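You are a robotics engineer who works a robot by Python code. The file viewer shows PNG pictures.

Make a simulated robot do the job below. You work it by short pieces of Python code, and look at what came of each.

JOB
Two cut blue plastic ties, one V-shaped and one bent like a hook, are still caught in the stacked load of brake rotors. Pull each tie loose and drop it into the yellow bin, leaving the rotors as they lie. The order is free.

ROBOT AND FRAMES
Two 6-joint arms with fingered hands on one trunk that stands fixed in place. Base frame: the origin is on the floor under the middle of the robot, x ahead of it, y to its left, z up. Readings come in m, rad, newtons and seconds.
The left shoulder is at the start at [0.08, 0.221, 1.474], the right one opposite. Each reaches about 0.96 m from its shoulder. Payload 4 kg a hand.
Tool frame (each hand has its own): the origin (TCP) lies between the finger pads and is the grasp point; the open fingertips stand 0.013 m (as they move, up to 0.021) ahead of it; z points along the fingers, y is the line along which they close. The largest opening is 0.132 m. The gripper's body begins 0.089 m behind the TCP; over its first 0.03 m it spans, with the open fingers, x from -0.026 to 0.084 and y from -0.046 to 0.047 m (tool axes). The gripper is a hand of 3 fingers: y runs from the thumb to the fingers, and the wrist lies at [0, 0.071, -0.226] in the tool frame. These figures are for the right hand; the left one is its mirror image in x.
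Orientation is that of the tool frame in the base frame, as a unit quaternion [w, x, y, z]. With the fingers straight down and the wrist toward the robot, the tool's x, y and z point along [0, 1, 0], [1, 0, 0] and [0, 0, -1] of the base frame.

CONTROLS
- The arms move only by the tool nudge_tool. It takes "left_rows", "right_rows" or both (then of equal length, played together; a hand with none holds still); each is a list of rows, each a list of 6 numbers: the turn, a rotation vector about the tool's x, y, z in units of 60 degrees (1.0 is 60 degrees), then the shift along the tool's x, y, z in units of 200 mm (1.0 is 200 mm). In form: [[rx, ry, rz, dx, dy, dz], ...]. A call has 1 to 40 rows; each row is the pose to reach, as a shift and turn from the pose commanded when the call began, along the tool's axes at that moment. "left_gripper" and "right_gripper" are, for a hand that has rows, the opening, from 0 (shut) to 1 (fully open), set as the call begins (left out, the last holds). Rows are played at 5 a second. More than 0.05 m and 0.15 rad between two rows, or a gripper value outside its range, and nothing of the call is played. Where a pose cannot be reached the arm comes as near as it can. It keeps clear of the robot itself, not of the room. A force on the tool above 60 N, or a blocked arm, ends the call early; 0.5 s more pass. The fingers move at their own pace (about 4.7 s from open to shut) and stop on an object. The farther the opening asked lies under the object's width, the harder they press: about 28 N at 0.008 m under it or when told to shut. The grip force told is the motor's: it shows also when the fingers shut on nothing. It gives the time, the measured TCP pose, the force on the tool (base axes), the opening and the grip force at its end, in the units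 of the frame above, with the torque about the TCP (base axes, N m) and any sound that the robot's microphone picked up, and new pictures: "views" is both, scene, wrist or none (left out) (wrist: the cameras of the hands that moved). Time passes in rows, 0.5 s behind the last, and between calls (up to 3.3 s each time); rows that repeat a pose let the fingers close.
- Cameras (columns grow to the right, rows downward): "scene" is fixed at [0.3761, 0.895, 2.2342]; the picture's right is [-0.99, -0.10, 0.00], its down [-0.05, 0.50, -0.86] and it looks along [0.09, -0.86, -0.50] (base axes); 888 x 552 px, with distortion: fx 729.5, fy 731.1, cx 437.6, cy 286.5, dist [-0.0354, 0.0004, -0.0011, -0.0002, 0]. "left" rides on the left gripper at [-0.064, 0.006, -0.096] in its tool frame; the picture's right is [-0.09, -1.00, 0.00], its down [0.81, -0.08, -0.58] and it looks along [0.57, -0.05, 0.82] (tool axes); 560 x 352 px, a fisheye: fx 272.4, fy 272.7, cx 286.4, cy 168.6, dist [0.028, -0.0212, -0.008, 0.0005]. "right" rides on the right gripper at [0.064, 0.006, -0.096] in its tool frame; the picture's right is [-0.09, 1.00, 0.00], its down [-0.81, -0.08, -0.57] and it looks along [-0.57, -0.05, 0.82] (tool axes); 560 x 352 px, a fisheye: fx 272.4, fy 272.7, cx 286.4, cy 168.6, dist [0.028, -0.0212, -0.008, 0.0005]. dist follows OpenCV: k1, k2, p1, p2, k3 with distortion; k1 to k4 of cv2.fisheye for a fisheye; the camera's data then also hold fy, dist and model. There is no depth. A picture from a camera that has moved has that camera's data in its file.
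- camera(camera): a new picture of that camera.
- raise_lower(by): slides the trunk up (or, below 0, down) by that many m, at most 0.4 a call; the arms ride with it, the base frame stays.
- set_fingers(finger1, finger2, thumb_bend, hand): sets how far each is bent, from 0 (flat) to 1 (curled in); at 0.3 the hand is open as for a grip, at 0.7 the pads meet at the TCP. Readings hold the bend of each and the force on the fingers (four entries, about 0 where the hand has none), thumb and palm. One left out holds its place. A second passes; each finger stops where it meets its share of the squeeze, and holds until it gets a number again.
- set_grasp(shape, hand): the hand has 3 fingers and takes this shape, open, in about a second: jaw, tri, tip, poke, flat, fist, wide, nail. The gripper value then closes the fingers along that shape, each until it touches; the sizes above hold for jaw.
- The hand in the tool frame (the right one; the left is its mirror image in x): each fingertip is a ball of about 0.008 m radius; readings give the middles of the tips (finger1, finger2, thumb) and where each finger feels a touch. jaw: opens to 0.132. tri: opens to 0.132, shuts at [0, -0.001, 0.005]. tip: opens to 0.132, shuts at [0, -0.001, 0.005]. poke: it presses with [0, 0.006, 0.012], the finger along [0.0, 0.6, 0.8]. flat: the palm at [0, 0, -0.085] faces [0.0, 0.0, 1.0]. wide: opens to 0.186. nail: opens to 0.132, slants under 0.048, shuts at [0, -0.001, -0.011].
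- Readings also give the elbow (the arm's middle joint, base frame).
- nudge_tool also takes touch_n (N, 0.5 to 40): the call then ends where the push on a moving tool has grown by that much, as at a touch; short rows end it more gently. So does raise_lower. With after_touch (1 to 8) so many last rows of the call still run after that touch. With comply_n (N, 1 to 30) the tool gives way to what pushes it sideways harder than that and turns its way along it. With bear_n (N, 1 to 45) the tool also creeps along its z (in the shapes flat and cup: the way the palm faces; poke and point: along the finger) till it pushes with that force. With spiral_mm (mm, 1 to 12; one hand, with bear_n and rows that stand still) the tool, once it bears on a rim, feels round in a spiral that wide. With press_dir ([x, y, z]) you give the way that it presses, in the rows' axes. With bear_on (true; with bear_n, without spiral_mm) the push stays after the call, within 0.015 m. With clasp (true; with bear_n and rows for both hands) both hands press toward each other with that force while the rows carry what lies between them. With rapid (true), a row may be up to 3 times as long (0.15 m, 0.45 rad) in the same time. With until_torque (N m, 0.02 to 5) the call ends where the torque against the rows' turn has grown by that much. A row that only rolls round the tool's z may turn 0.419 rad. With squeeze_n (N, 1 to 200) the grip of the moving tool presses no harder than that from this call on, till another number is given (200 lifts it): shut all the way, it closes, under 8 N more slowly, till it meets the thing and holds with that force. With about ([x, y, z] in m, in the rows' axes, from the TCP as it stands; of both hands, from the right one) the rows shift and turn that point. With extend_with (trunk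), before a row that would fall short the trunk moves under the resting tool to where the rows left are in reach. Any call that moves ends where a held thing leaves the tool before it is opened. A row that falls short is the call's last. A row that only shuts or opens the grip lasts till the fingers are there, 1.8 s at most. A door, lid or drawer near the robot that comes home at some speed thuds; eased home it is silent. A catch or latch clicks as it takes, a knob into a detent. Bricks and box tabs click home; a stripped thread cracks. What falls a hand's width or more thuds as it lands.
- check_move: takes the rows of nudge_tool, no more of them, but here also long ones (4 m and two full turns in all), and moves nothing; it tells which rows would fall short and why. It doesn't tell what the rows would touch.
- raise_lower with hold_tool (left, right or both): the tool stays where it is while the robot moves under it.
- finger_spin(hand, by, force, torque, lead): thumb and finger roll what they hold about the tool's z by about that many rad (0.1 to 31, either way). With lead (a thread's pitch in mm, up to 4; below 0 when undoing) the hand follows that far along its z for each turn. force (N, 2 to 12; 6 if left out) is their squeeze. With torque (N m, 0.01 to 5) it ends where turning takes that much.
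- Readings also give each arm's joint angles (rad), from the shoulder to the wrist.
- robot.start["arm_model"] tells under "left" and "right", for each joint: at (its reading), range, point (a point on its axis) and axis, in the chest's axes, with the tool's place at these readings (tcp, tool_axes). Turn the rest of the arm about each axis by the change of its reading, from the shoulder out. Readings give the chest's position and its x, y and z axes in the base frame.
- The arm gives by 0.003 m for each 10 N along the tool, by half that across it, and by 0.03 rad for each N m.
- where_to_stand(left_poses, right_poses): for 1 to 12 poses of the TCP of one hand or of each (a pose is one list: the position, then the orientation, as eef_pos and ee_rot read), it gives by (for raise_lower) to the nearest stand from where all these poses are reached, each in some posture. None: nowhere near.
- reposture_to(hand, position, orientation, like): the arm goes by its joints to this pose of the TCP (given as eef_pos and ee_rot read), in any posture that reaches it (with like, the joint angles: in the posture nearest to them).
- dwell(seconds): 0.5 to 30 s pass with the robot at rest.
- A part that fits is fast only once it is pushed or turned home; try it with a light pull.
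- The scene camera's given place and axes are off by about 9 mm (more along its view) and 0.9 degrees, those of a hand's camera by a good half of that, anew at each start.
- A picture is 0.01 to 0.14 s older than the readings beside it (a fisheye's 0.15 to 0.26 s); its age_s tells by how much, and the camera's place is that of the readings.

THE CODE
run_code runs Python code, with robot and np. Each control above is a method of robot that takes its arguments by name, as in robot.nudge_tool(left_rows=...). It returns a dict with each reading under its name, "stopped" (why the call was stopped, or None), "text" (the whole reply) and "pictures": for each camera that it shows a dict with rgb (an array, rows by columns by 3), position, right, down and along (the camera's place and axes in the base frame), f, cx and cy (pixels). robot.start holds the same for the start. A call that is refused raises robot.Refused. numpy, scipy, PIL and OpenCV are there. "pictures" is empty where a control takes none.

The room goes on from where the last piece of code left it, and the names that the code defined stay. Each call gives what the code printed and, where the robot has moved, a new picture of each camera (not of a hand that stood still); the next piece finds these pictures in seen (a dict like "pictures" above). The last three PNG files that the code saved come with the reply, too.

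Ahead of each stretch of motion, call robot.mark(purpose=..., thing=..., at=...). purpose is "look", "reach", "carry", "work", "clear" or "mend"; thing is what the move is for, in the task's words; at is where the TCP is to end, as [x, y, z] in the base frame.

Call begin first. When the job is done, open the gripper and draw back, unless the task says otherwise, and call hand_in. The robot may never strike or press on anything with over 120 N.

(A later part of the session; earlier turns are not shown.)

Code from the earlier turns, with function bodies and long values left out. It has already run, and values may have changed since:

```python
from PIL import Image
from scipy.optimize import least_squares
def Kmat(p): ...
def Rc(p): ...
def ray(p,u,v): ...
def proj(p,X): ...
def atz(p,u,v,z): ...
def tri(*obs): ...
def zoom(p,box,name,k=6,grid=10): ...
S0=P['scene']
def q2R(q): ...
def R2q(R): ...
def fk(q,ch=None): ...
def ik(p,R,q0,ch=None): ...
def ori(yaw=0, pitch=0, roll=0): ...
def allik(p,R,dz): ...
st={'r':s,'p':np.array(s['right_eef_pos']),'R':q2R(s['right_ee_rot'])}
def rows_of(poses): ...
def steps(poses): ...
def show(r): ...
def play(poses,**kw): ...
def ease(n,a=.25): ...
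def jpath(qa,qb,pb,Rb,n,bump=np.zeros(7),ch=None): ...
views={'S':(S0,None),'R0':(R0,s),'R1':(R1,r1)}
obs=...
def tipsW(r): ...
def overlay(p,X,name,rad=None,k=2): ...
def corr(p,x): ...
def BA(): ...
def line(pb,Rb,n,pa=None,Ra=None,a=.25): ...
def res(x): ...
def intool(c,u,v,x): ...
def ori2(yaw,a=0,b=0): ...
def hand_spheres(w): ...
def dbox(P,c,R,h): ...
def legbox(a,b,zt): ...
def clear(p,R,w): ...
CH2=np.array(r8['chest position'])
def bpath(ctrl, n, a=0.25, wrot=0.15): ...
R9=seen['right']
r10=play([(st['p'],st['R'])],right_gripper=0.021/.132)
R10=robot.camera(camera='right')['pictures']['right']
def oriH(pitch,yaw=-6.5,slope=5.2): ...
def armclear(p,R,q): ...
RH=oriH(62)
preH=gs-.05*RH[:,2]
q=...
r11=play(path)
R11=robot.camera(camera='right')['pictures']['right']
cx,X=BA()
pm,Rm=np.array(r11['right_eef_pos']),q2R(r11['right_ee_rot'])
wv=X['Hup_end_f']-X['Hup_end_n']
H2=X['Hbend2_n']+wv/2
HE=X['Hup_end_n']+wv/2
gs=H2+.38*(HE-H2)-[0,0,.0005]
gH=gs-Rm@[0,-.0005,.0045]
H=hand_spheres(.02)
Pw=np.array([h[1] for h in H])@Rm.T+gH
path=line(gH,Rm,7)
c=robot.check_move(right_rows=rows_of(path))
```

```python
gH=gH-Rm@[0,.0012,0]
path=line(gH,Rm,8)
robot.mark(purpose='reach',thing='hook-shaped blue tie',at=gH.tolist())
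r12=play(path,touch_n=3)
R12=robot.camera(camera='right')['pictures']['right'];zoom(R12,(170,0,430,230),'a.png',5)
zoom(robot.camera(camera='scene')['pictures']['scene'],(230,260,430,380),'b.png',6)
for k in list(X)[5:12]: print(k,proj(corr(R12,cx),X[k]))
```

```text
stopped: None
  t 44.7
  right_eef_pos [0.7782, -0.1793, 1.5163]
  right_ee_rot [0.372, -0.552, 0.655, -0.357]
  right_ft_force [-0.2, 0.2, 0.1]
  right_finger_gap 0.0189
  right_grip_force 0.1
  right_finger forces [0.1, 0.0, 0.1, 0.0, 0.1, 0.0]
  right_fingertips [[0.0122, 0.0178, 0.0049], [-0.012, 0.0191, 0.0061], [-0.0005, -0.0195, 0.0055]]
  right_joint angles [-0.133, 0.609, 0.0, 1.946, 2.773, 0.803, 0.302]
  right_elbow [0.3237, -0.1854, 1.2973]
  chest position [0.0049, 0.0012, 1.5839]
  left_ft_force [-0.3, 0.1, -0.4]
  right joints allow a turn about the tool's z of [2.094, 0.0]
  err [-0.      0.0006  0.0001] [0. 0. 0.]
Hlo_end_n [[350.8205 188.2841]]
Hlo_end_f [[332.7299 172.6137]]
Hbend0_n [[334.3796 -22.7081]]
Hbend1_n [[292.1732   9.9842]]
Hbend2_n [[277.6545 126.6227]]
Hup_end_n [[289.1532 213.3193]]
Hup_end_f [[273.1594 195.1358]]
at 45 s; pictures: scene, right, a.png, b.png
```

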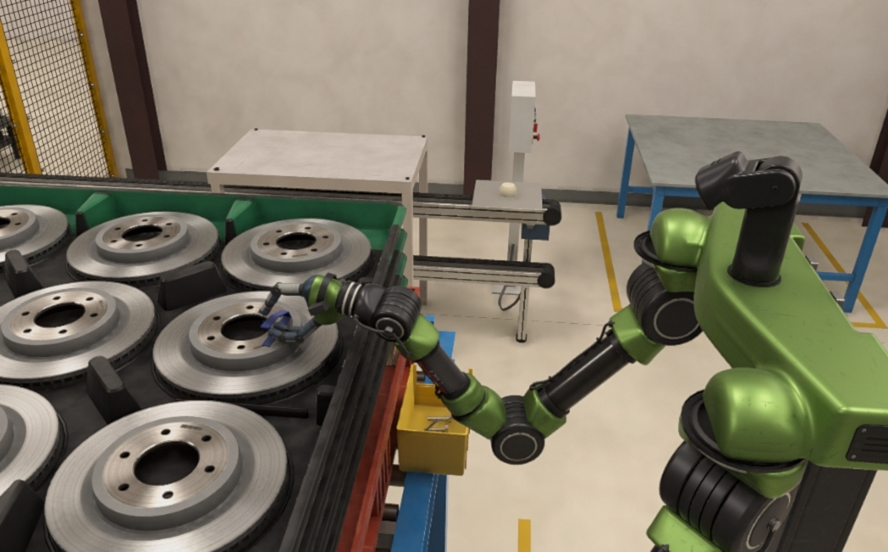

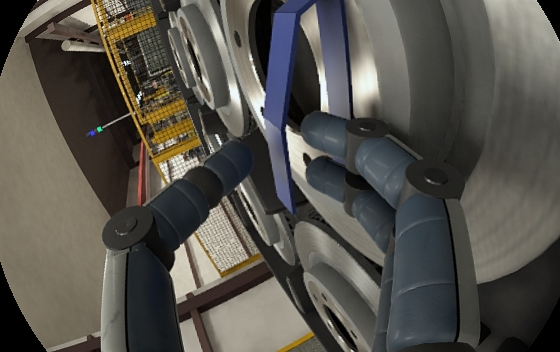

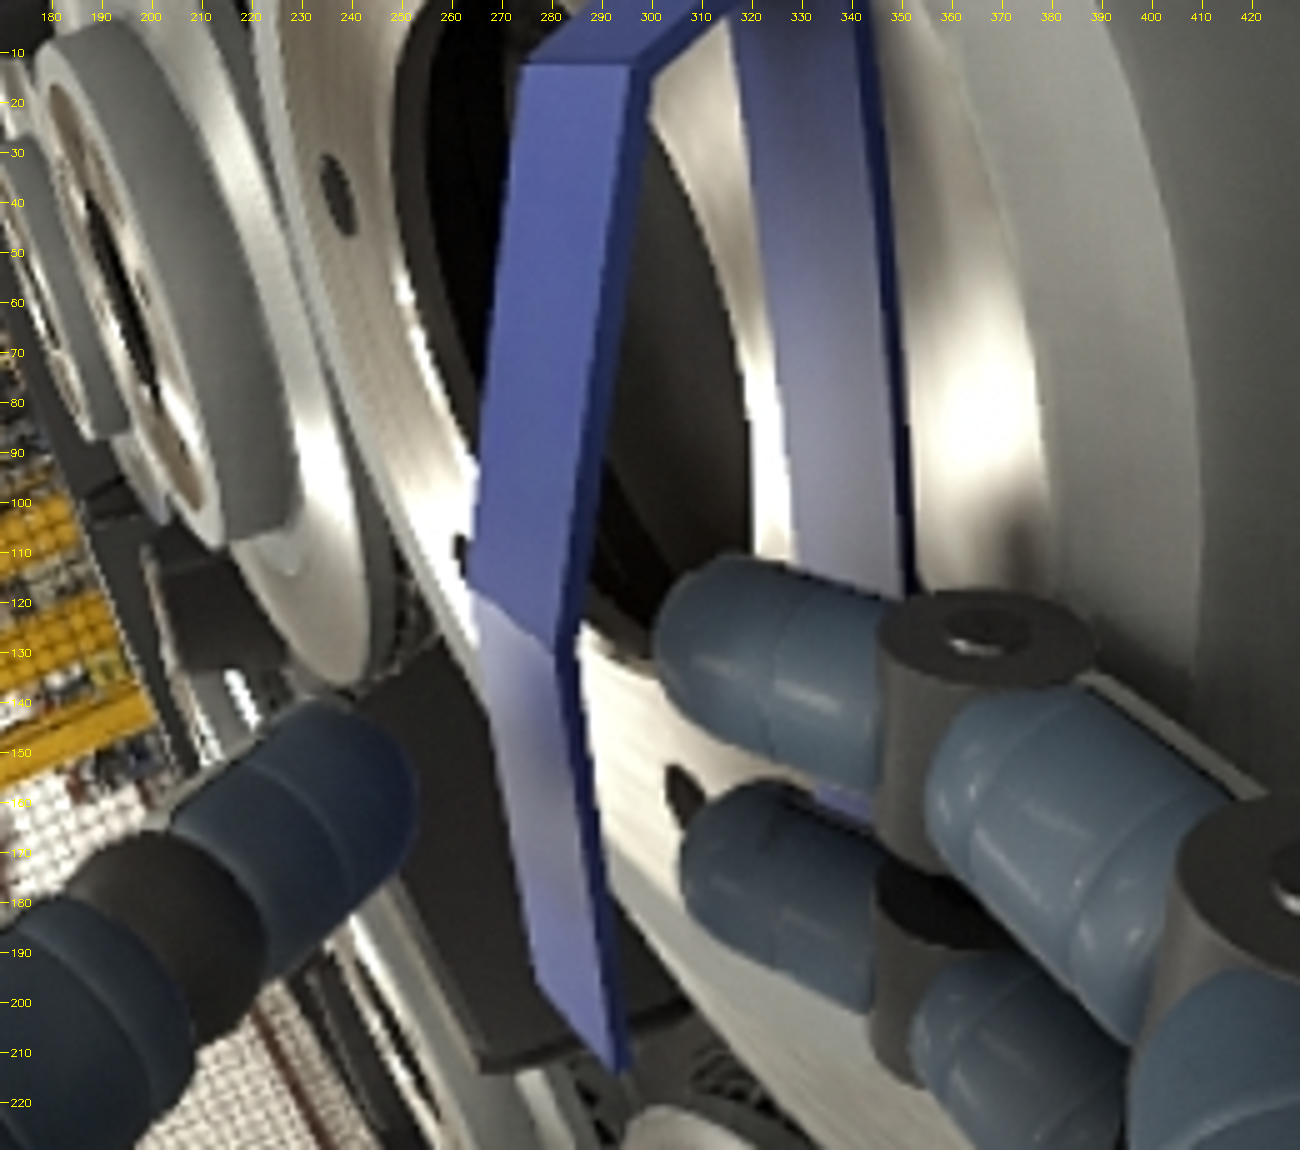

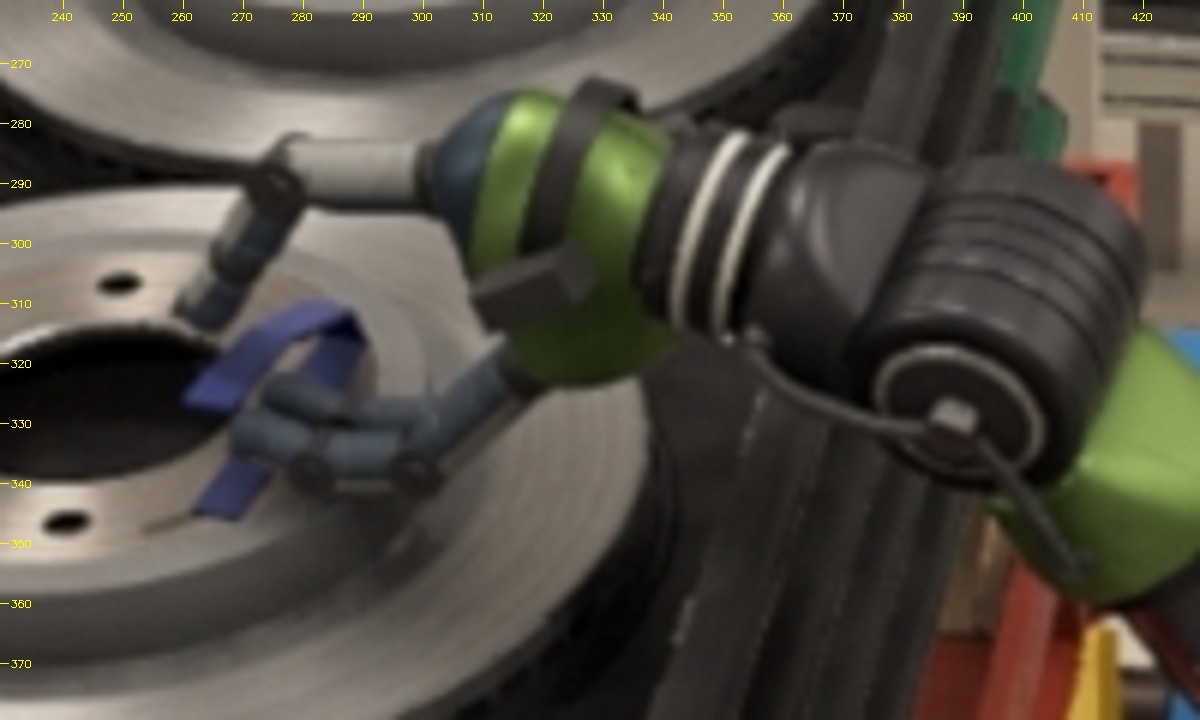

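```python
Rm=q2R(r12['right_ee_rot']);pm=np.array(r12['right_eef_pos'])
cam12=dict(R12);cam12['position']=pm+Rm@[.064,.006,-.096];cam12=corr(cam12,cx)
o12=dict(Hbend1_n=(297.5,13),Hbend2_n=(283,130),Hup_end_n=(294,213.7),Hup_end_f=(278,196))
f=least_squares(lambda d:np.concatenate([proj(cam12,X[k]+d)[0]-v for k,v in o12.items()]),np.zeros(3),x_scale=.001)
mid=Rm.T@(gs+f.x-pm);print(f.x,f.fun,mid)
if abs(mid[2]-.0045)<.002 and abs(mid[1])<.003:
    robot.mark(purpose='reach',thing='hook-shaped blue tie',at=st['p'].tolist())
    r13=play([(st['p'],st['R'])]*3,right_gripper=0,squeeze_n=6)
    R13=robot.camera(camera='right')['pictures']['right'];zoom(R13,(170,0,430,230),'a.png',5)
    zoom(robot.camera(camera='scene')['pictures']['scene'],(230,260,430,380),'b.png',6)
```

```text
[-0.0009  0.0002 -0.0001] [ 0.7731  0.523   0.1424 -1.1524 -0.5802  0.611  -0.7802  0.228 ] [0.0005 0.0012 0.0038]
stopped: None
  t 46.3
  right_eef_pos [0.7778, -0.1795, 1.5167]
  right_ee_rot [0.372, -0.552, 0.655, -0.357]
  right_ft_force [-0.1, 0.1, 0.4]
  right_finger_gap 0.0
  right_grip_force 5.6
  right_finger forces [2.5, 2.6, 0.0, 0.0, 5.1, 0.0]
  right_fingertips [[0.0125, 0.0076, 0.0044], [-0.0112, 0.0076, 0.0042], [0.0003, -0.007, 0.0035]]
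  right_joint angles [-0.133, 0.609, 0.0, 1.948, 2.775, 0.805, 0.3]
  right_elbow [0.3237, -0.1854, 1.2973]
  chest position [0.0049, 0.0011, 1.5839]
  left_ft_force [-0.3, 0.2, -0.5]
  left_mean force [-0.14, -0.07, -0.12]
  right_mean force [-0.12, -0.07, 0.13]
  right_touch [[0.0113, 0.0016, 0.0037], [-0.0125, 0.0016, 0.0044], [0.0, -0.0009, 0.0047]]
  right joints allow a turn about the tool's z of [2.094, 0.0]
  err [-0.0004  0.0004  0.0005] [0. 0. 0.]
at 46 s; pictures: scene, right, a.png, b.png
```

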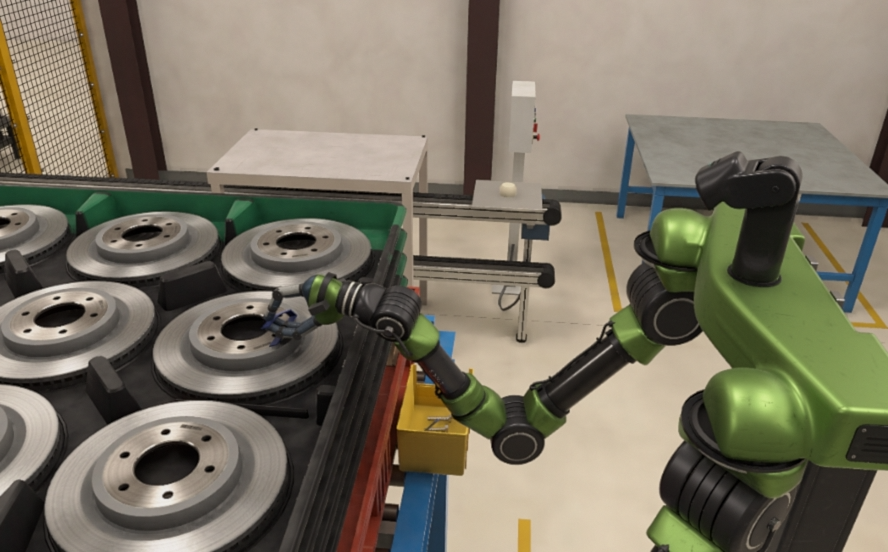

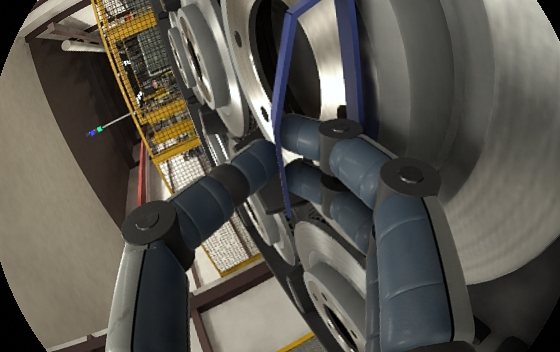

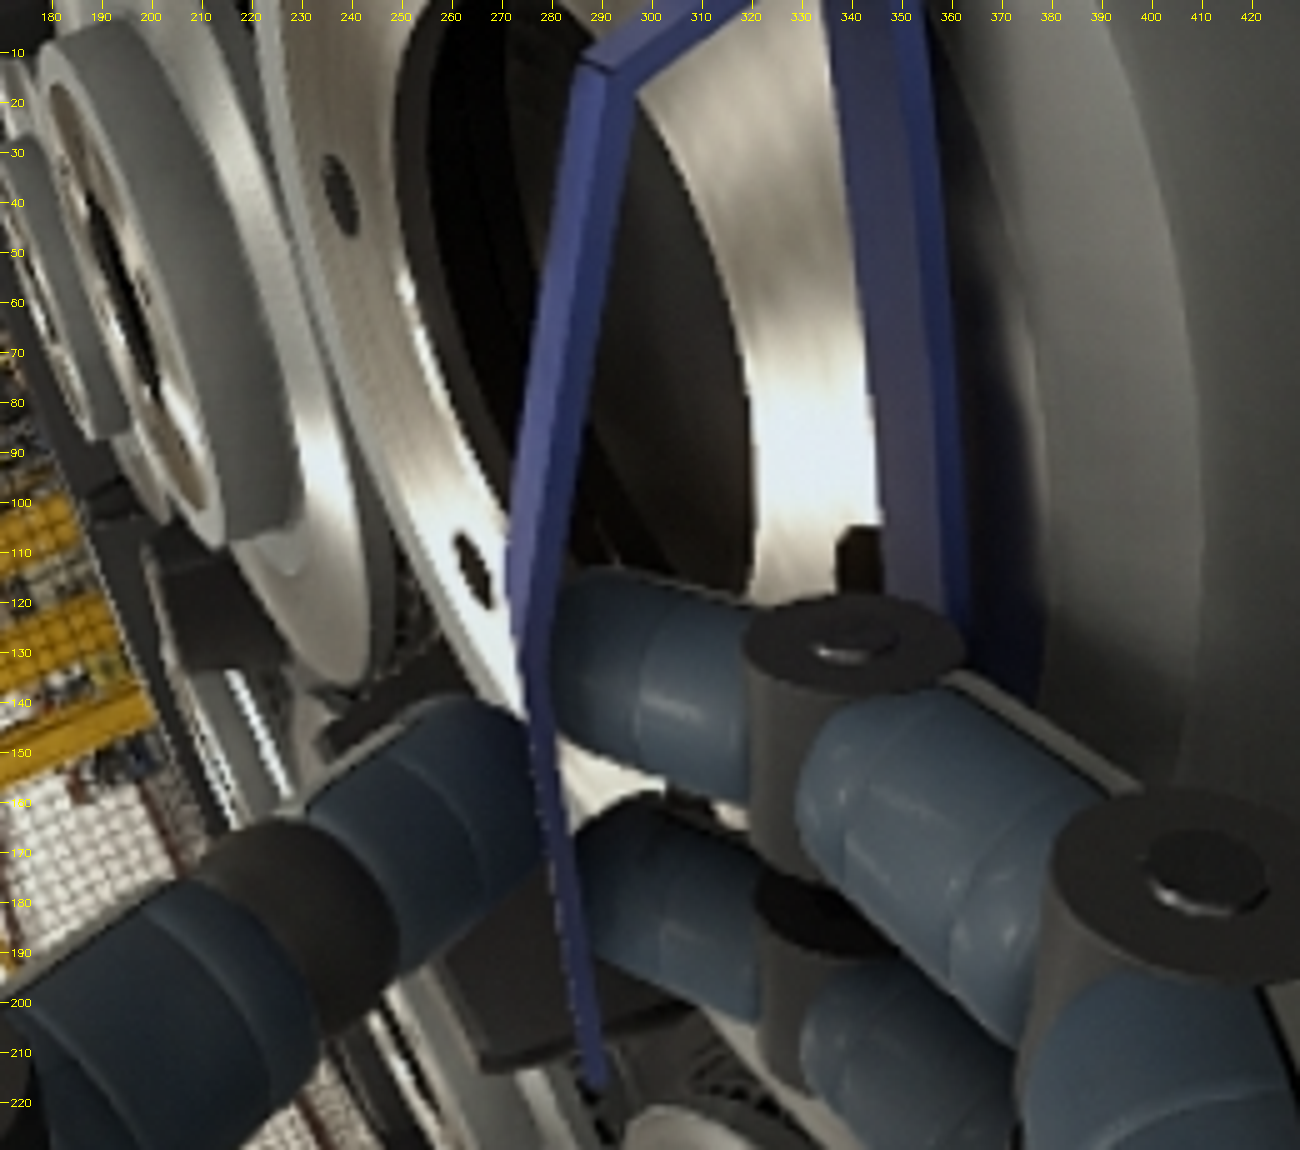

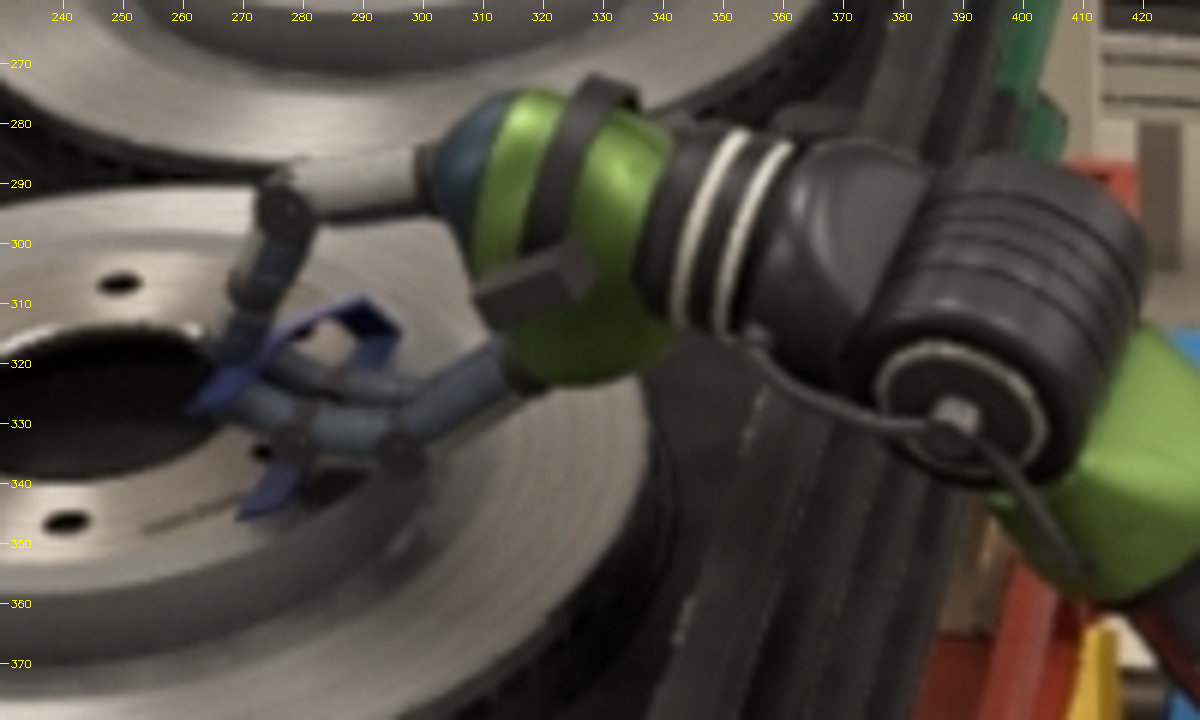

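```python
c10=corr(R10,cx);c9=corr(R9,cx)
for z in (1.183,1.19): print(z,'near rim',atz(c10,280,55,z),atz(c10,400,90,z),atz(c9,280,32,z),'far rim',atz(c10,280,328,z),atz(c9,280,303,z))
st['p'],st['R']=np.array(r13['right_eef_pos']),q2R(r13['right_ee_rot'])
pB=np.array([.509,-.415,1.138]);RB=ori2(138,-5,11)
path=bpath([(st['p']+[-.003,0,.085],st['R']),([.66,-.255,1.615],ori2(152,0,50)),([.52,-.37,1.595],ori2(130,2,38)),([.508,-.412,1.36],ori2(134,-3,24)),(pB,RB)],38,a=.22)
q=np.array(r13['right_joint angles'])
tie=np.array([[x,y,z] for x,y in((-.03,0),(-.032,.04),(.07,.03),(.06,.009),(.02,.036)) for z in(-.005,.013)])
for p,R in path:
    q,e=ik(p,R,q,CH2);T=tie@R.T+p;print(p,q.round(2),round(e,4),armclear(p,R,q),dbox(T,np.array([.624,-.4,1.3]),np.eye(3),np.array([.014,1,.2])).min().round(3))
H=hand_spheres(.016);Pw=np.array([h[1] for h in H])@RB.T+pB;rad=np.array([h[2] for h in H]);m=Pw[:,2]-rad<1.2
print('tie',T.min(0),T.max(0),'hand',(Pw[m]-rad[m,None]).min(0),(Pw[m]+rad[m,None]).max(0))
c=robot.check_move(right_rows=rows_of(path));print(c['text'],steps(path))
```

```text
1.183 near rim [ 0.4296 -0.404   1.183 ] [ 0.4298 -0.3845  1.183 ] [ 0.4281 -0.4074  1.183 ] far rim [ 0.5621 -0.3794  1.183 ] [ 0.5911 -0.3768  1.183 ]
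1.19 near rim [ 0.4272 -0.4034  1.19  ] [ 0.4273 -0.3874  1.19  ] [ 0.4263 -0.4067  1.19  ] far rim [ 0.5364 -0.3831  1.19  ] [ 0.5724 -0.3792  1.19  ]
[ 0.7777 -0.1795  1.5184] [-0.13  0.61  0.    1.93  2.77  0.8   0.3 ] 0.0 (np.float64(0.031), 2) 0.114
[ 0.7775 -0.1796  1.5235] [-0.13  0.63  0.    1.94  2.78  0.81  0.3 ] 0.0 (np.float64(0.035), 2) 0.113
[ 0.7768 -0.1798  1.5319] [-0.13  0.64  0.    1.94  2.78  0.83  0.29] 0.0 (np.float64(0.041), 2) 0.113
[ 0.7752 -0.1806  1.5436] [-0.13  0.67  0.    1.94  2.79  0.86  0.28] 0.0 (np.float64(0.052), 2) 0.111
[ 0.7718 -0.1825  1.5583] [-0.14  0.7   0.    1.95  2.79  0.9   0.26] 0.0 (np.float64(0.059), 7) 0.11
[ 0.7653 -0.1864  1.575 ] [-0.14  0.73  0.    1.97  2.78  0.97  0.25] 0.0 (np.float64(0.064), 7) 0.108
[ 0.7539 -0.1935  1.5912] [-0.14  0.77  0.    1.99  2.75  1.05  0.23] 0.0 (np.float64(0.069), 7) 0.105
[ 0.7369 -0.2045  1.6032] [-0.15  0.8   0.    2.02  2.7   1.15  0.2 ] 0.0 (np.float64(0.074), 7) 0.098
[ 0.716  -0.2182  1.6085] [-0.16  0.82  0.    2.06  2.64  1.25  0.18] 0.0 (np.float64(0.075), 7) 0.089
[ 0.6946 -0.2327  1.6103] [-0.16  0.84  0.    2.1   2.59  1.34  0.15] 0.0 (np.float64(0.078), 7) 0.079
[ 0.6733 -0.2478  1.611 ] [-0.16  0.85  0.    2.14  2.53  1.42  0.12] 0.0 (np.float64(0.081), 7) 0.076
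[ 0.6522 -0.2635  1.6107] [-0.15  0.86  0.    2.17  2.48  1.49  0.09] 0.0 (np.float64(0.082), 9) 0.074
[ 0.6312 -0.2795  1.6095] [-0.14  0.87  0.    2.21  2.44  1.56  0.07] 0.0 (np.float64(0.08), 9) 0.072
[ 0.6104 -0.296   1.6076] [-0.12  0.88  0.    2.24  2.4   1.62  0.04] 0.0 (np.float64(0.078), 9) 0.071
[ 0.5897 -0.3127  1.605 ] [-0.1   0.88  0.    2.27  2.36  1.68  0.02] 0.0 (np.float64(0.077), 9) 0.07
[ 0.5698 -0.3295  1.5993] [-0.07  0.88  0.    2.3   2.34  1.74 -0.  ] 0.0 (np.float64(0.077), 9) 0.072
[ 0.5517 -0.3456  1.5875] [-0.03  0.87  0.    2.34  2.32  1.79 -0.02] 0.0 (np.float64(0.075), 9) 0.073
[ 0.5369 -0.3599  1.5696] [ 0.    0.84  0.    2.37  2.33  1.82 -0.02] 0.0 (np.float64(0.071), 9) 0.074
[ 0.5262 -0.3716  1.5471] [ 0.04  0.79  0.    2.39  2.35  1.84 -0.01] 0.0 (np.float64(0.066), 9) 0.067
[ 0.5193 -0.3807  1.5218] [0.08 0.72 0.   2.41 2.38 1.85 0.01] 0.0 (np.float64(0.063), 9) 0.064
[ 0.5153 -0.3875  1.495 ] [0.11 0.65 0.   2.43 2.41 1.84 0.04] 0.0 (np.float64(0.065), 9) 0.068
[ 0.5135 -0.3927  1.4676] [0.13 0.58 0.   2.43 2.46 1.81 0.07] 0.0 (np.float64(0.066), 9) 0.07
[ 0.5124 -0.3969  1.44  ] [0.15 0.51 0.   2.43 2.49 1.78 0.1 ] 0.0 (np.float64(0.068), 9) 0.072
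[ 0.5114 -0.4004  1.4123] [0.17 0.45 0.   2.42 2.53 1.75 0.14] 0.0 (np.float64(0.068), 8) 0.073
[ 0.5107 -0.4033  1.3845] [0.19 0.38 0.   2.4  2.56 1.7  0.17] 0.0 (np.float64(0.067), 8) 0.074
[ 0.5101 -0.4058  1.3566] [0.21 0.32 0.   2.38 2.59 1.66 0.2 ] 0.0 (np.float64(0.066), 8) 0.075
[ 0.5097 -0.4079  1.3287] [0.22 0.27 0.   2.36 2.62 1.61 0.22] 0.0 (np.float64(0.065), 8) 0.076
[ 0.5093 -0.4096  1.3008] [0.23 0.22 0.   2.32 2.64 1.56 0.25] 0.0 (np.float64(0.064), 8) 0.077
[ 0.5091 -0.4111  1.2728] [0.25 0.17 0.   2.29 2.66 1.52 0.27] 0.0 (np.float64(0.062), 8) 0.077
[ 0.5089 -0.4123  1.2451] [0.26 0.14 0.   2.24 2.68 1.47 0.29] 0.0 (np.float64(0.061), 8) 0.078
[ 0.5089 -0.4132  1.22  ] [0.27 0.11 0.   2.2  2.69 1.42 0.31] 0.0 (np.float64(0.06), 8) 0.079
[ 0.5089 -0.4138  1.1983] [0.27 0.09 0.   2.16 2.7  1.38 0.32] 0.0 (np.float64(0.058), 8) 0.079
[ 0.5089 -0.4143  1.1798] [0.28 0.07 0.   2.12 2.71 1.35 0.33] 0.0 (np.float64(0.057), 8) 0.079
[ 0.5089 -0.4146  1.1648] [0.28 0.06 0.   2.09 2.72 1.33 0.34] 0.0 (np.float64(0.057), 8) 0.08
[ 0.5089 -0.4148  1.1531] [0.29 0.05 0.   2.07 2.73 1.31 0.34] 0.0 (np.float64(0.056), 8) 0.08
[ 0.509  -0.4149  1.1447] [0.29 0.05 0.   2.05 2.73 1.29 0.35] 0.0 (np.float64(0.056), 8) 0.08
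[ 0.509  -0.415   1.1397] [0.29 0.05 0.   2.04 2.73 1.28 0.35] 0.0 (np.float64(0.055), 8) 0.08
[ 0.509 -0.415  1.138] [0.29 0.05 0.   2.03 2.73 1.28 0.35] 0.0 (np.float64(0.055), 8) 0.08
tie [ 0.4397 -0.4561  1.1149] [ 0.5301 -0.3646  1.1464] hand [ 0.4533 -0.448   1.1208] [ 0.5513 -0.3563  1.2257]
every row is in reach
right fingertips at the last pose, as now bent (base frame): [[0.497, -0.42, 1.132], [0.512, -0.402, 1.13], [0.516, -0.421, 1.135]] (np.float64(0.02798166389451273), 0.07777747625137597)
at 46 s; pictures: scene
```

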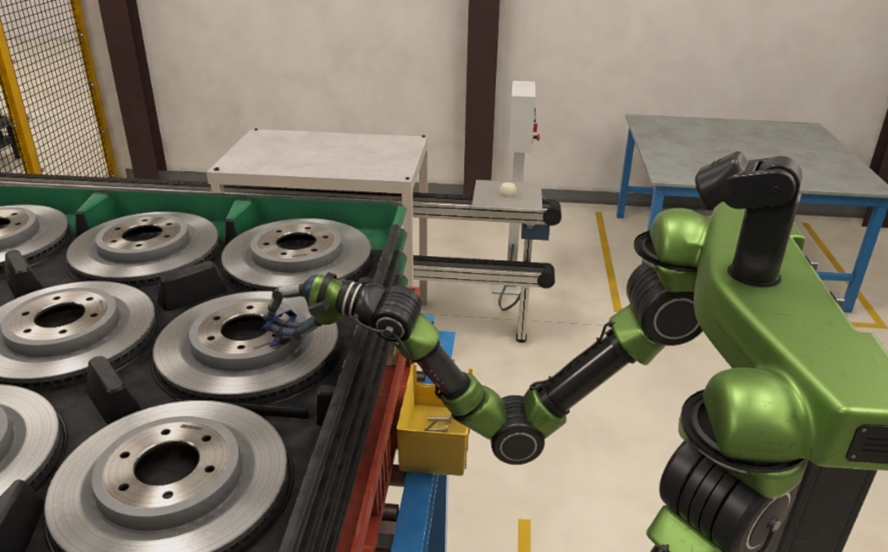

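```python
pB=np.array([.508,-.42,1.145]);RB=ori2(141,-5,11)
path=bpath([(st['p']+[-.003,0,.075],st['R']),([.66,-.255,1.60],ori2(153,0,50)),([.52,-.37,1.585],ori2(132,2,38)),([.508,-.415,1.36],ori2(137,-3,24)),(pB,RB)],36,a=.22)
c=robot.check_move(right_rows=rows_of(path));print(c['text'],steps(path))
if 'every row is in reach' in c['text']:
    robot.mark(purpose='carry',thing='hook-shaped blue tie',at=pB.tolist())
    r14=play(path)
```

```text
every row is in reach
right fingertips at the last pose, as now bent (base frame): [[0.496, -0.426, 1.139], [0.511, -0.407, 1.137], [0.515, -0.425, 1.141]] (np.float64(0.028551070779125953), 0.07818648137572584)
stopped: None
  t 54.5
  right_eef_pos [0.5086, -0.4196, 1.1447]
  right_ee_rot [0.003, -0.432, 0.896, -0.106]
  right_ft_force [0.6, 0.1, -0.4]
  right_finger_gap 0.0
  right_grip_force 6.6
  right_finger forces [2.7, 3.0, 0.1, 0.0, 5.5, 0.0]
  right_fingertips [[0.0125, 0.0076, 0.0044], [-0.0113, 0.007, 0.0054], [-0.0007, -0.0072, 0.0042]]
  right_joint angles [0.319, 0.044, 0.0, 2.061, 2.796, 1.274, 0.276]
  right_elbow [0.1307, -0.2374, 1.2065]
  chest position [0.0028, 0.001, 1.5836]
  left_ft_force [-0.3, -0.1, 0.4]
  right_touch [[0.0121, 0.0014, 0.0052], [-0.0111, 0.0013, 0.0039], [0.0003, -0.0012, 0.0046]]
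  right joints allow a turn about the tool's z of [1.396, 0.0]
  err [ 0.0006  0.0004 -0.0003] [-0.0007 -0.0025  0.0002]
at 54 s; pictures: scene, right
```

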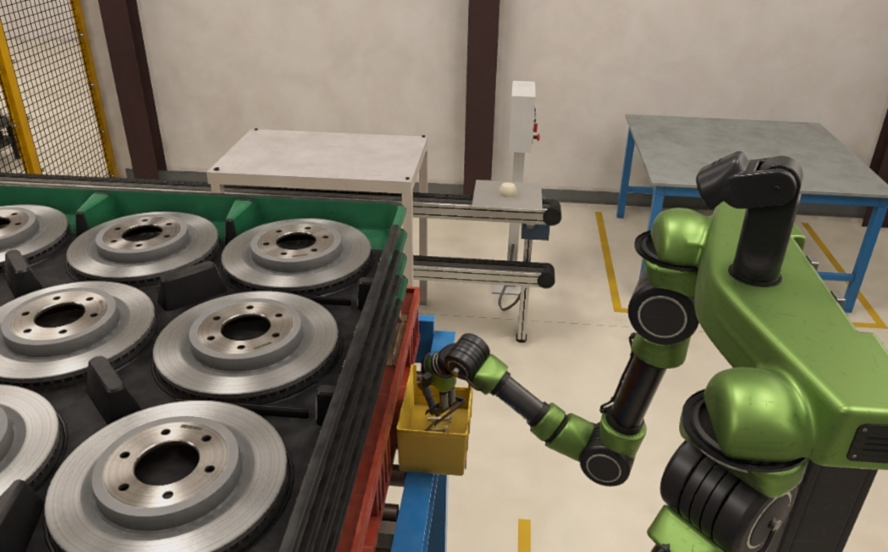

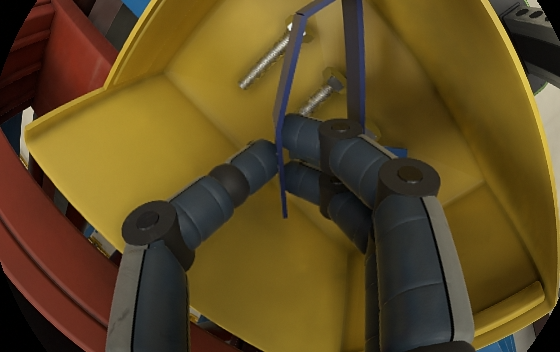

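```python
robot.mark(purpose='clear',thing='hook-shaped blue tie',at=st['p'].tolist())
r15=play([(st['p'],st['R'])],right_gripper=0.018/.132)
R15=robot.camera(camera='right')['pictures']['right'];zoom(R15,(140,0,460,220),'a.png',4,20)
```

```text
stopped: None
  t 56.0
  right_eef_pos [0.5087, -0.4195, 1.145]
  right_ee_rot [0.003, -0.432, 0.896, -0.106]
  right_ft_force [1.2, -1.5, 1.4]
  right_finger_gap 0.017
  right_grip_force 0.0
  right_finger forces [0.0, 1.3, 0.0, 0.0, 0.0, 0.1]
  right_fingertips [[0.0123, 0.0163, 0.0057], [-0.0119, 0.0153, 0.0048], [0.0009, -0.0185, 0.0043]]
  right_joint angles [0.319, 0.044, 0.0, 2.063, 2.796, 1.274, 0.276]
  right_elbow [0.1307, -0.2374, 1.2065]
  chest position [0.0028, 0.001, 1.5836]
  left_ft_force [0.1, -0.5, 0.3]
  left_mean force [0.27, -0.09, -0.02]
  right_mean force [0.13, -0.12, 0.35]
  right_touch [None, [-0.0144, 0.0201, 0.0117], None]
  right joints allow a turn about the tool's z of [1.396, 0.0]
  err [0.0007 0.0005 0.    ] [-0.0007 -0.0025  0.0002]
at 56 s; pictures: scene, right, a.png
```

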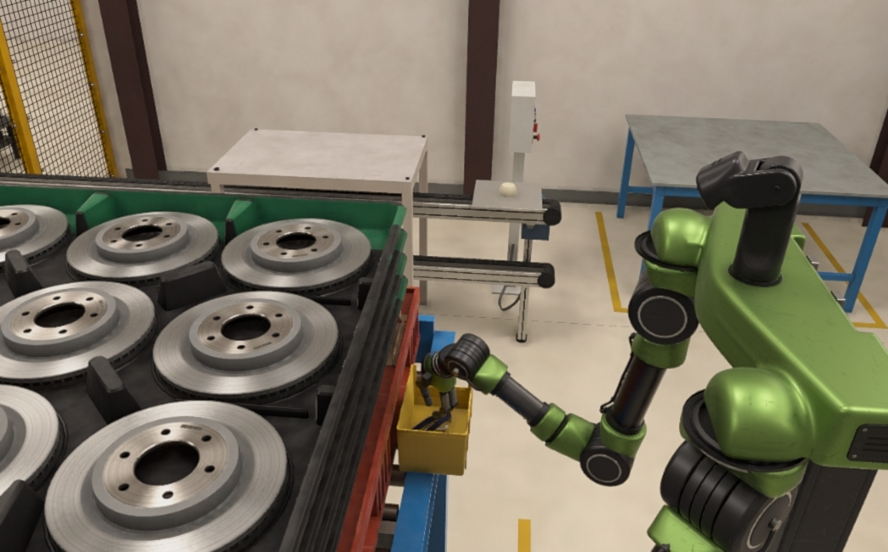

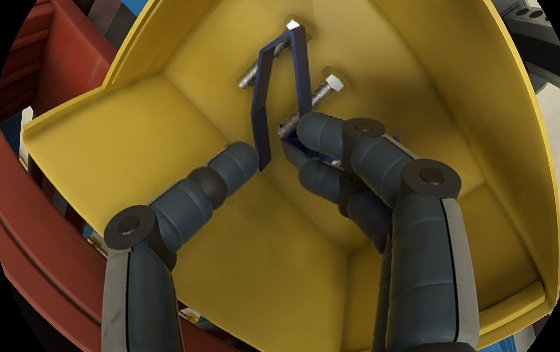

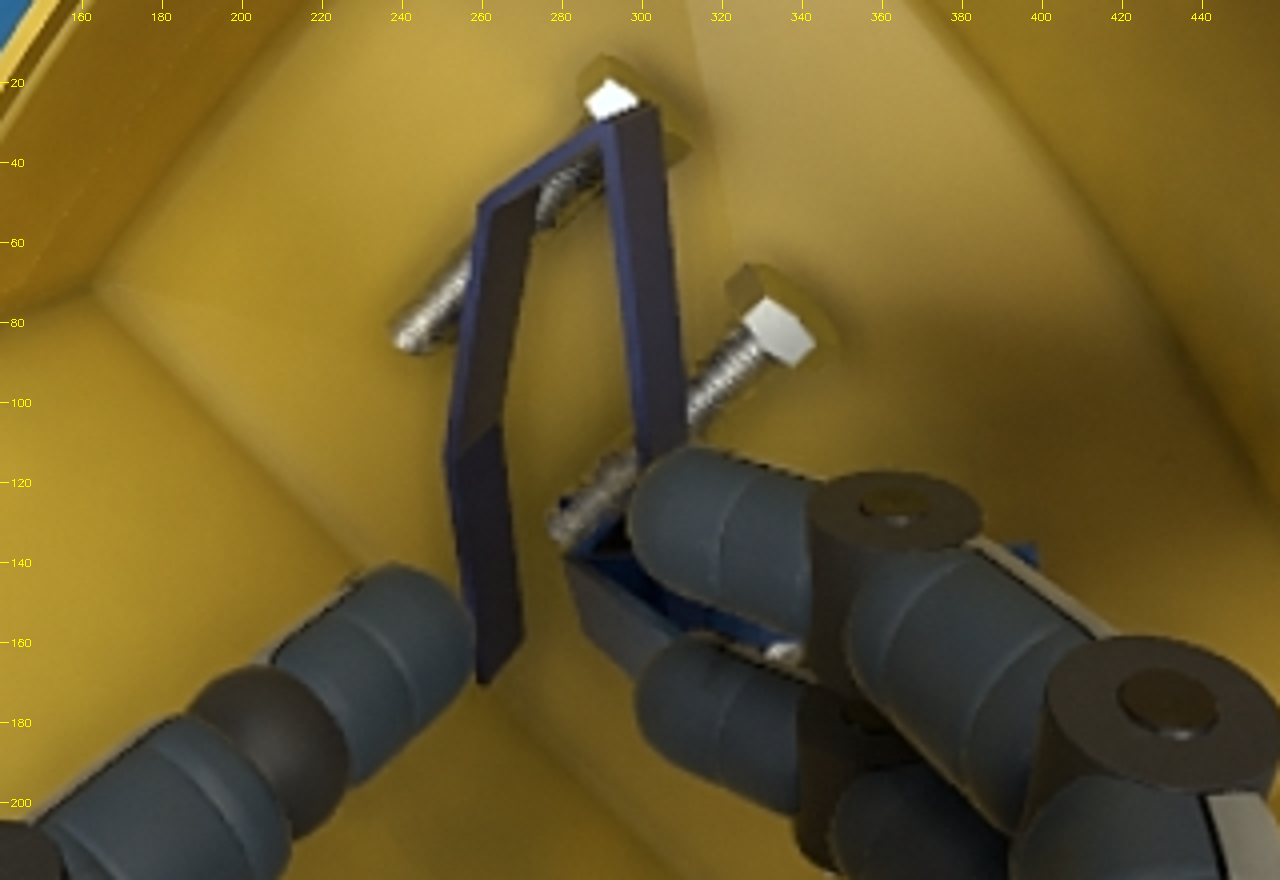

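```python
pU=np.array([.50,-.415,1.26]);path=line(pU,st['R'],8,a=.35)
c=robot.check_move(right_rows=rows_of(path));print(c['text'],steps(path))
if 'every row is in reach' in c['text']:
    robot.mark(purpose='clear',thing='hook-shaped blue tie',at=pU.tolist())
    r16=play(path)
    R16=robot.camera(camera='right')['pictures']['right'];zoom(R16,(140,0,460,220),'a.png',4,20)
    zoom(robot.camera(camera='scene')['pictures']['scene'],(380,340,500,480),'b.png',8)
```

```text
every row is in reach
right fingertips at the last pose, as now bent (base frame): [[0.481, -0.416, 1.252], [0.496, -0.398, 1.25], [0.515, -0.427, 1.258]] (np.float64(0.022189674553826606), 0.0)
stopped: None
  t 58.1
  right_eef_pos [0.4999, -0.4155, 1.2589]
  right_ee_rot [0.003, -0.432, 0.896, -0.106]
  right_ft_force [-0.7, 0.4, -0.4]
  right_finger_gap 0.0169
  right_grip_force 0.0
  right_finger forces [0.1, 0.1, 0.0, 0.0, 0.0, 0.1]
  right_fingertips [[0.0123, 0.0163, 0.0057], [-0.0122, 0.0167, 0.0064], [0.0009, -0.0185, 0.0043]]
  right_joint angles [0.314, 0.208, 0.0, 2.257, 2.806, 1.613, 0.161]
  right_elbow [0.1885, -0.2548, 1.2237]
  chest position [0.003, 0.001, 1.5836]
  left_ft_force [-0.1, -0.4, -0.8]
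  right joints allow a turn about the tool's z of [1.047, 0.0]
  err [-0.0001 -0.0005 -0.0011] [-0.0007 -0.0025  0.0002]
at 58 s; pictures: scene, right, a.png, b.png
```

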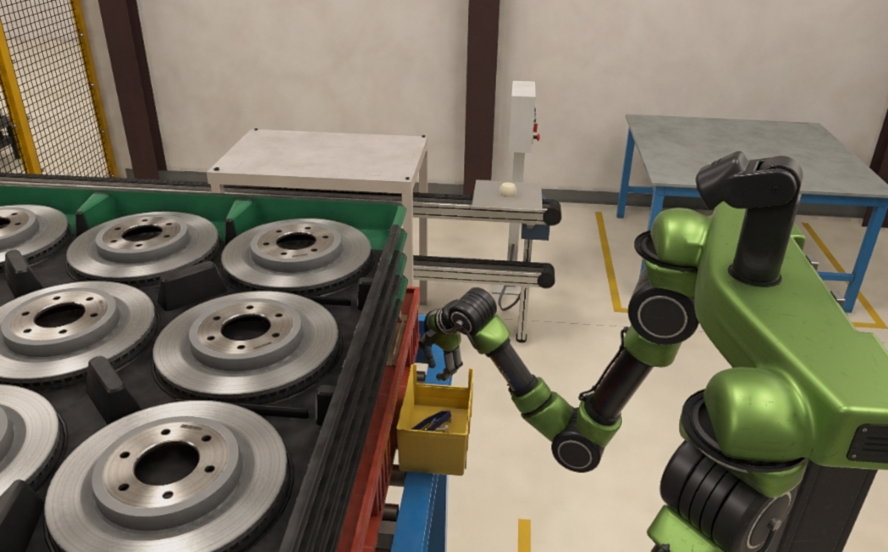

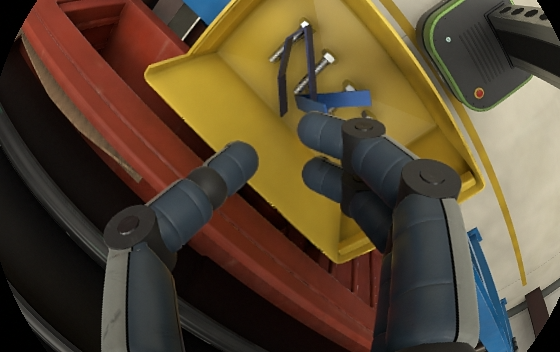

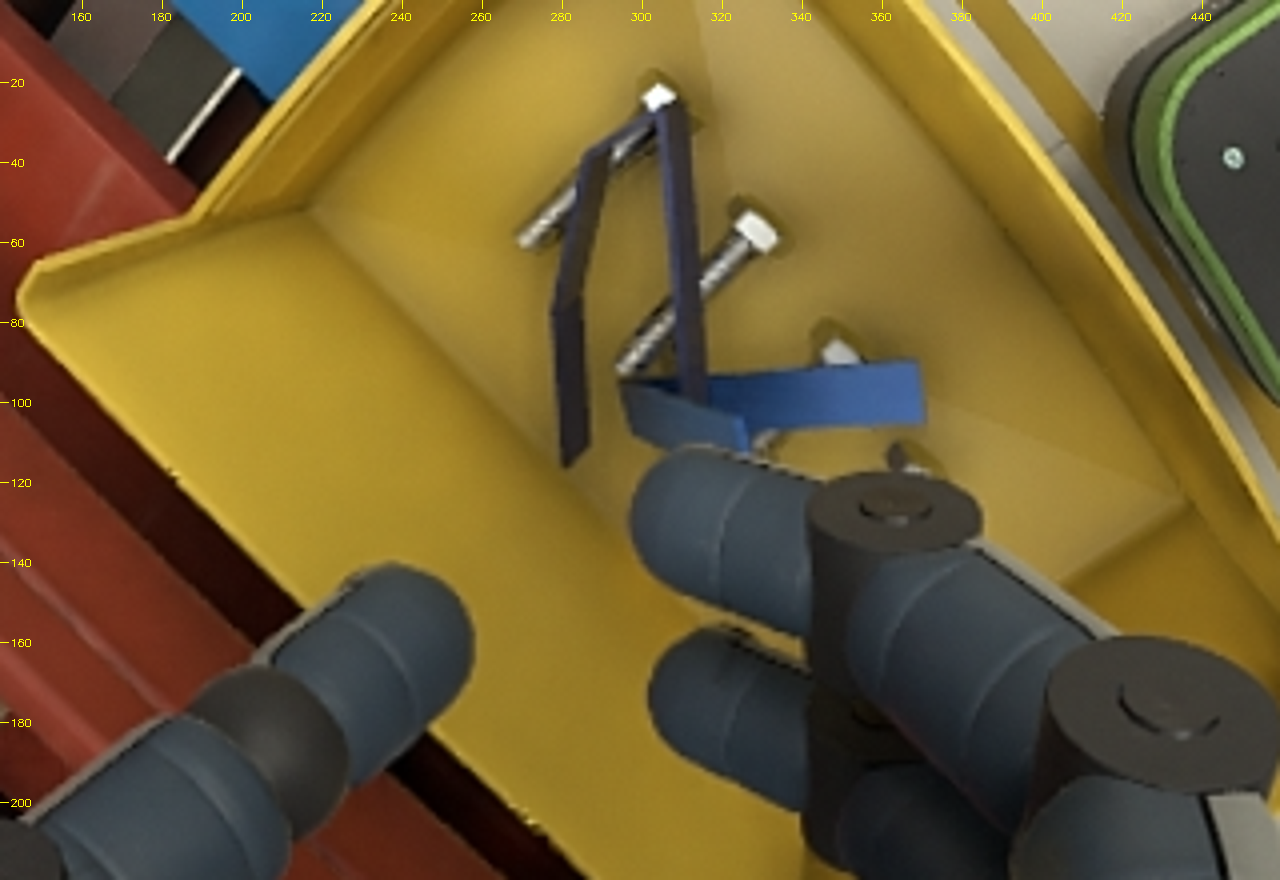

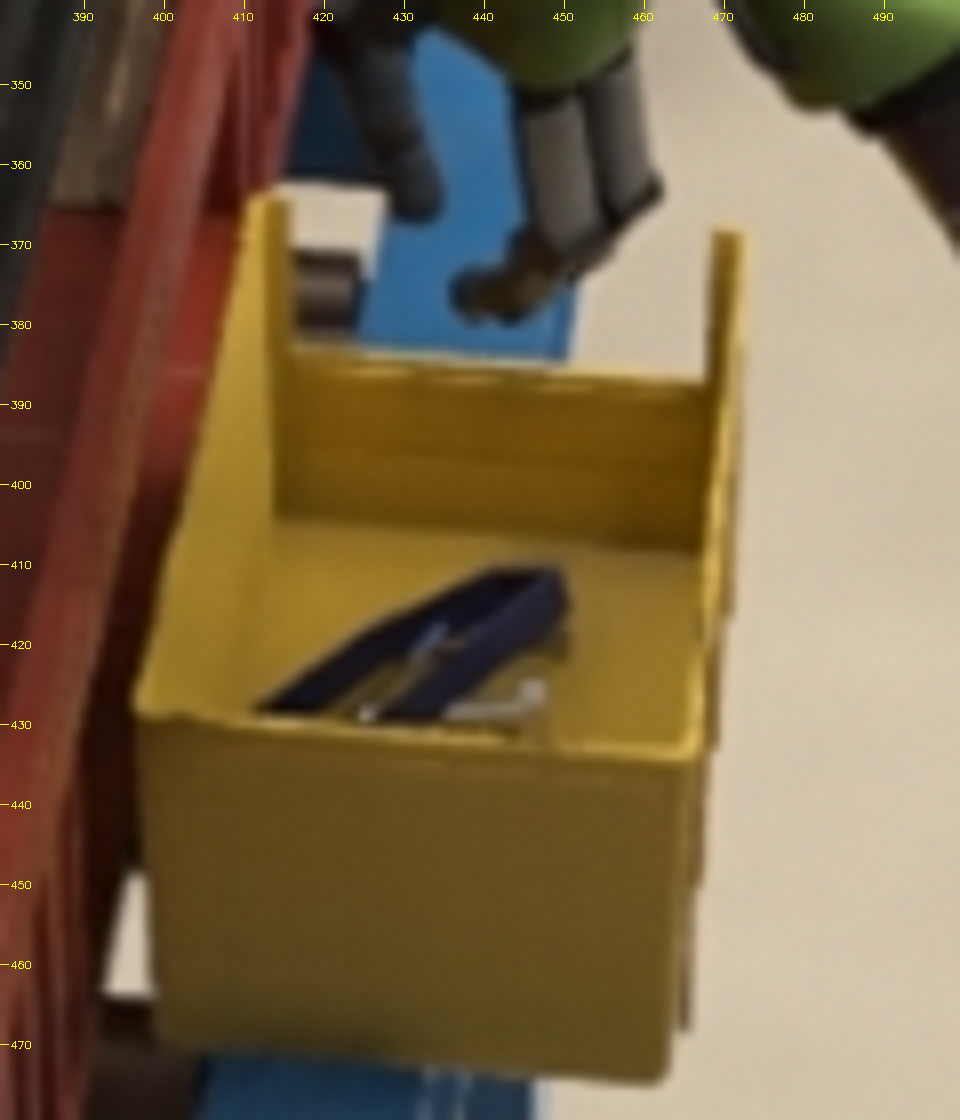

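```python
pE=np.array([.475,-.435,1.34]);path=line(pE,ori2(128,-5,22),10,a=.35)
c=robot.check_move(right_rows=rows_of(path));print(c['text'],steps(path))
if 'every row is in reach' in c['text']:
    robot.mark(purpose='clear',thing='yellow bin',at=pE.tolist())
    r17=play(path,right_gripper=1)
    print(r17['left_eef_pos'],r17['left_finger forces'])
SE=robot.camera(camera='scene')['pictures']['scene']
Image.fromarray(np.hstack([S0['rgb'][170:,:500],SE['rgb'][170:,:500]])).resize((1800,688),Image.LANCZOS).save('a.png')
```

```text
every row is in reach
right fingertips at the last pose, as now bent (base frame): [[0.457, -0.433, 1.329], [0.476, -0.419, 1.326], [0.488, -0.45, 1.342]] (np.float64(0.013256683030472415), 0.043674123437176124)
stopped: None
  t 60.5
  right_eef_pos [0.4763, -0.436, 1.339]
  right_ee_rot [0.022, -0.33, 0.924, -0.193]
  right_ft_force [0.0, -0.5, -0.6]
  right_finger_gap 0.1309
  right_grip_force 0.0
  right_finger forces [0.0, 0.0, 0.1, 0.0, 0.0, 0.0]
  right_fingertips [[0.0111, 0.0726, 0.0049], [-0.0118, 0.074, 0.005], [-0.0002, -0.0748, 0.0041]]
  right_joint angles [0.276, 0.276, 0.0, 2.405, 2.555, 1.682, 0.185]
  right_elbow [0.2109, -0.2574, 1.2315]
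  chest position [0.003, 0.001, 1.5836]
  left_ft_force [0.4, -0.2, -0.3]
  right joints allow a turn about the tool's z of [0.873, -0.349]
  err [ 0.0013 -0.001  -0.001 ] [0.0021 0.0011 0.0058]
[0.5327, 0.6862, 1.043] [0.0, 0.1, 0.0, 0.0, 0.0, 0.0]
at 60 s; pictures: scene, right, a.png
```

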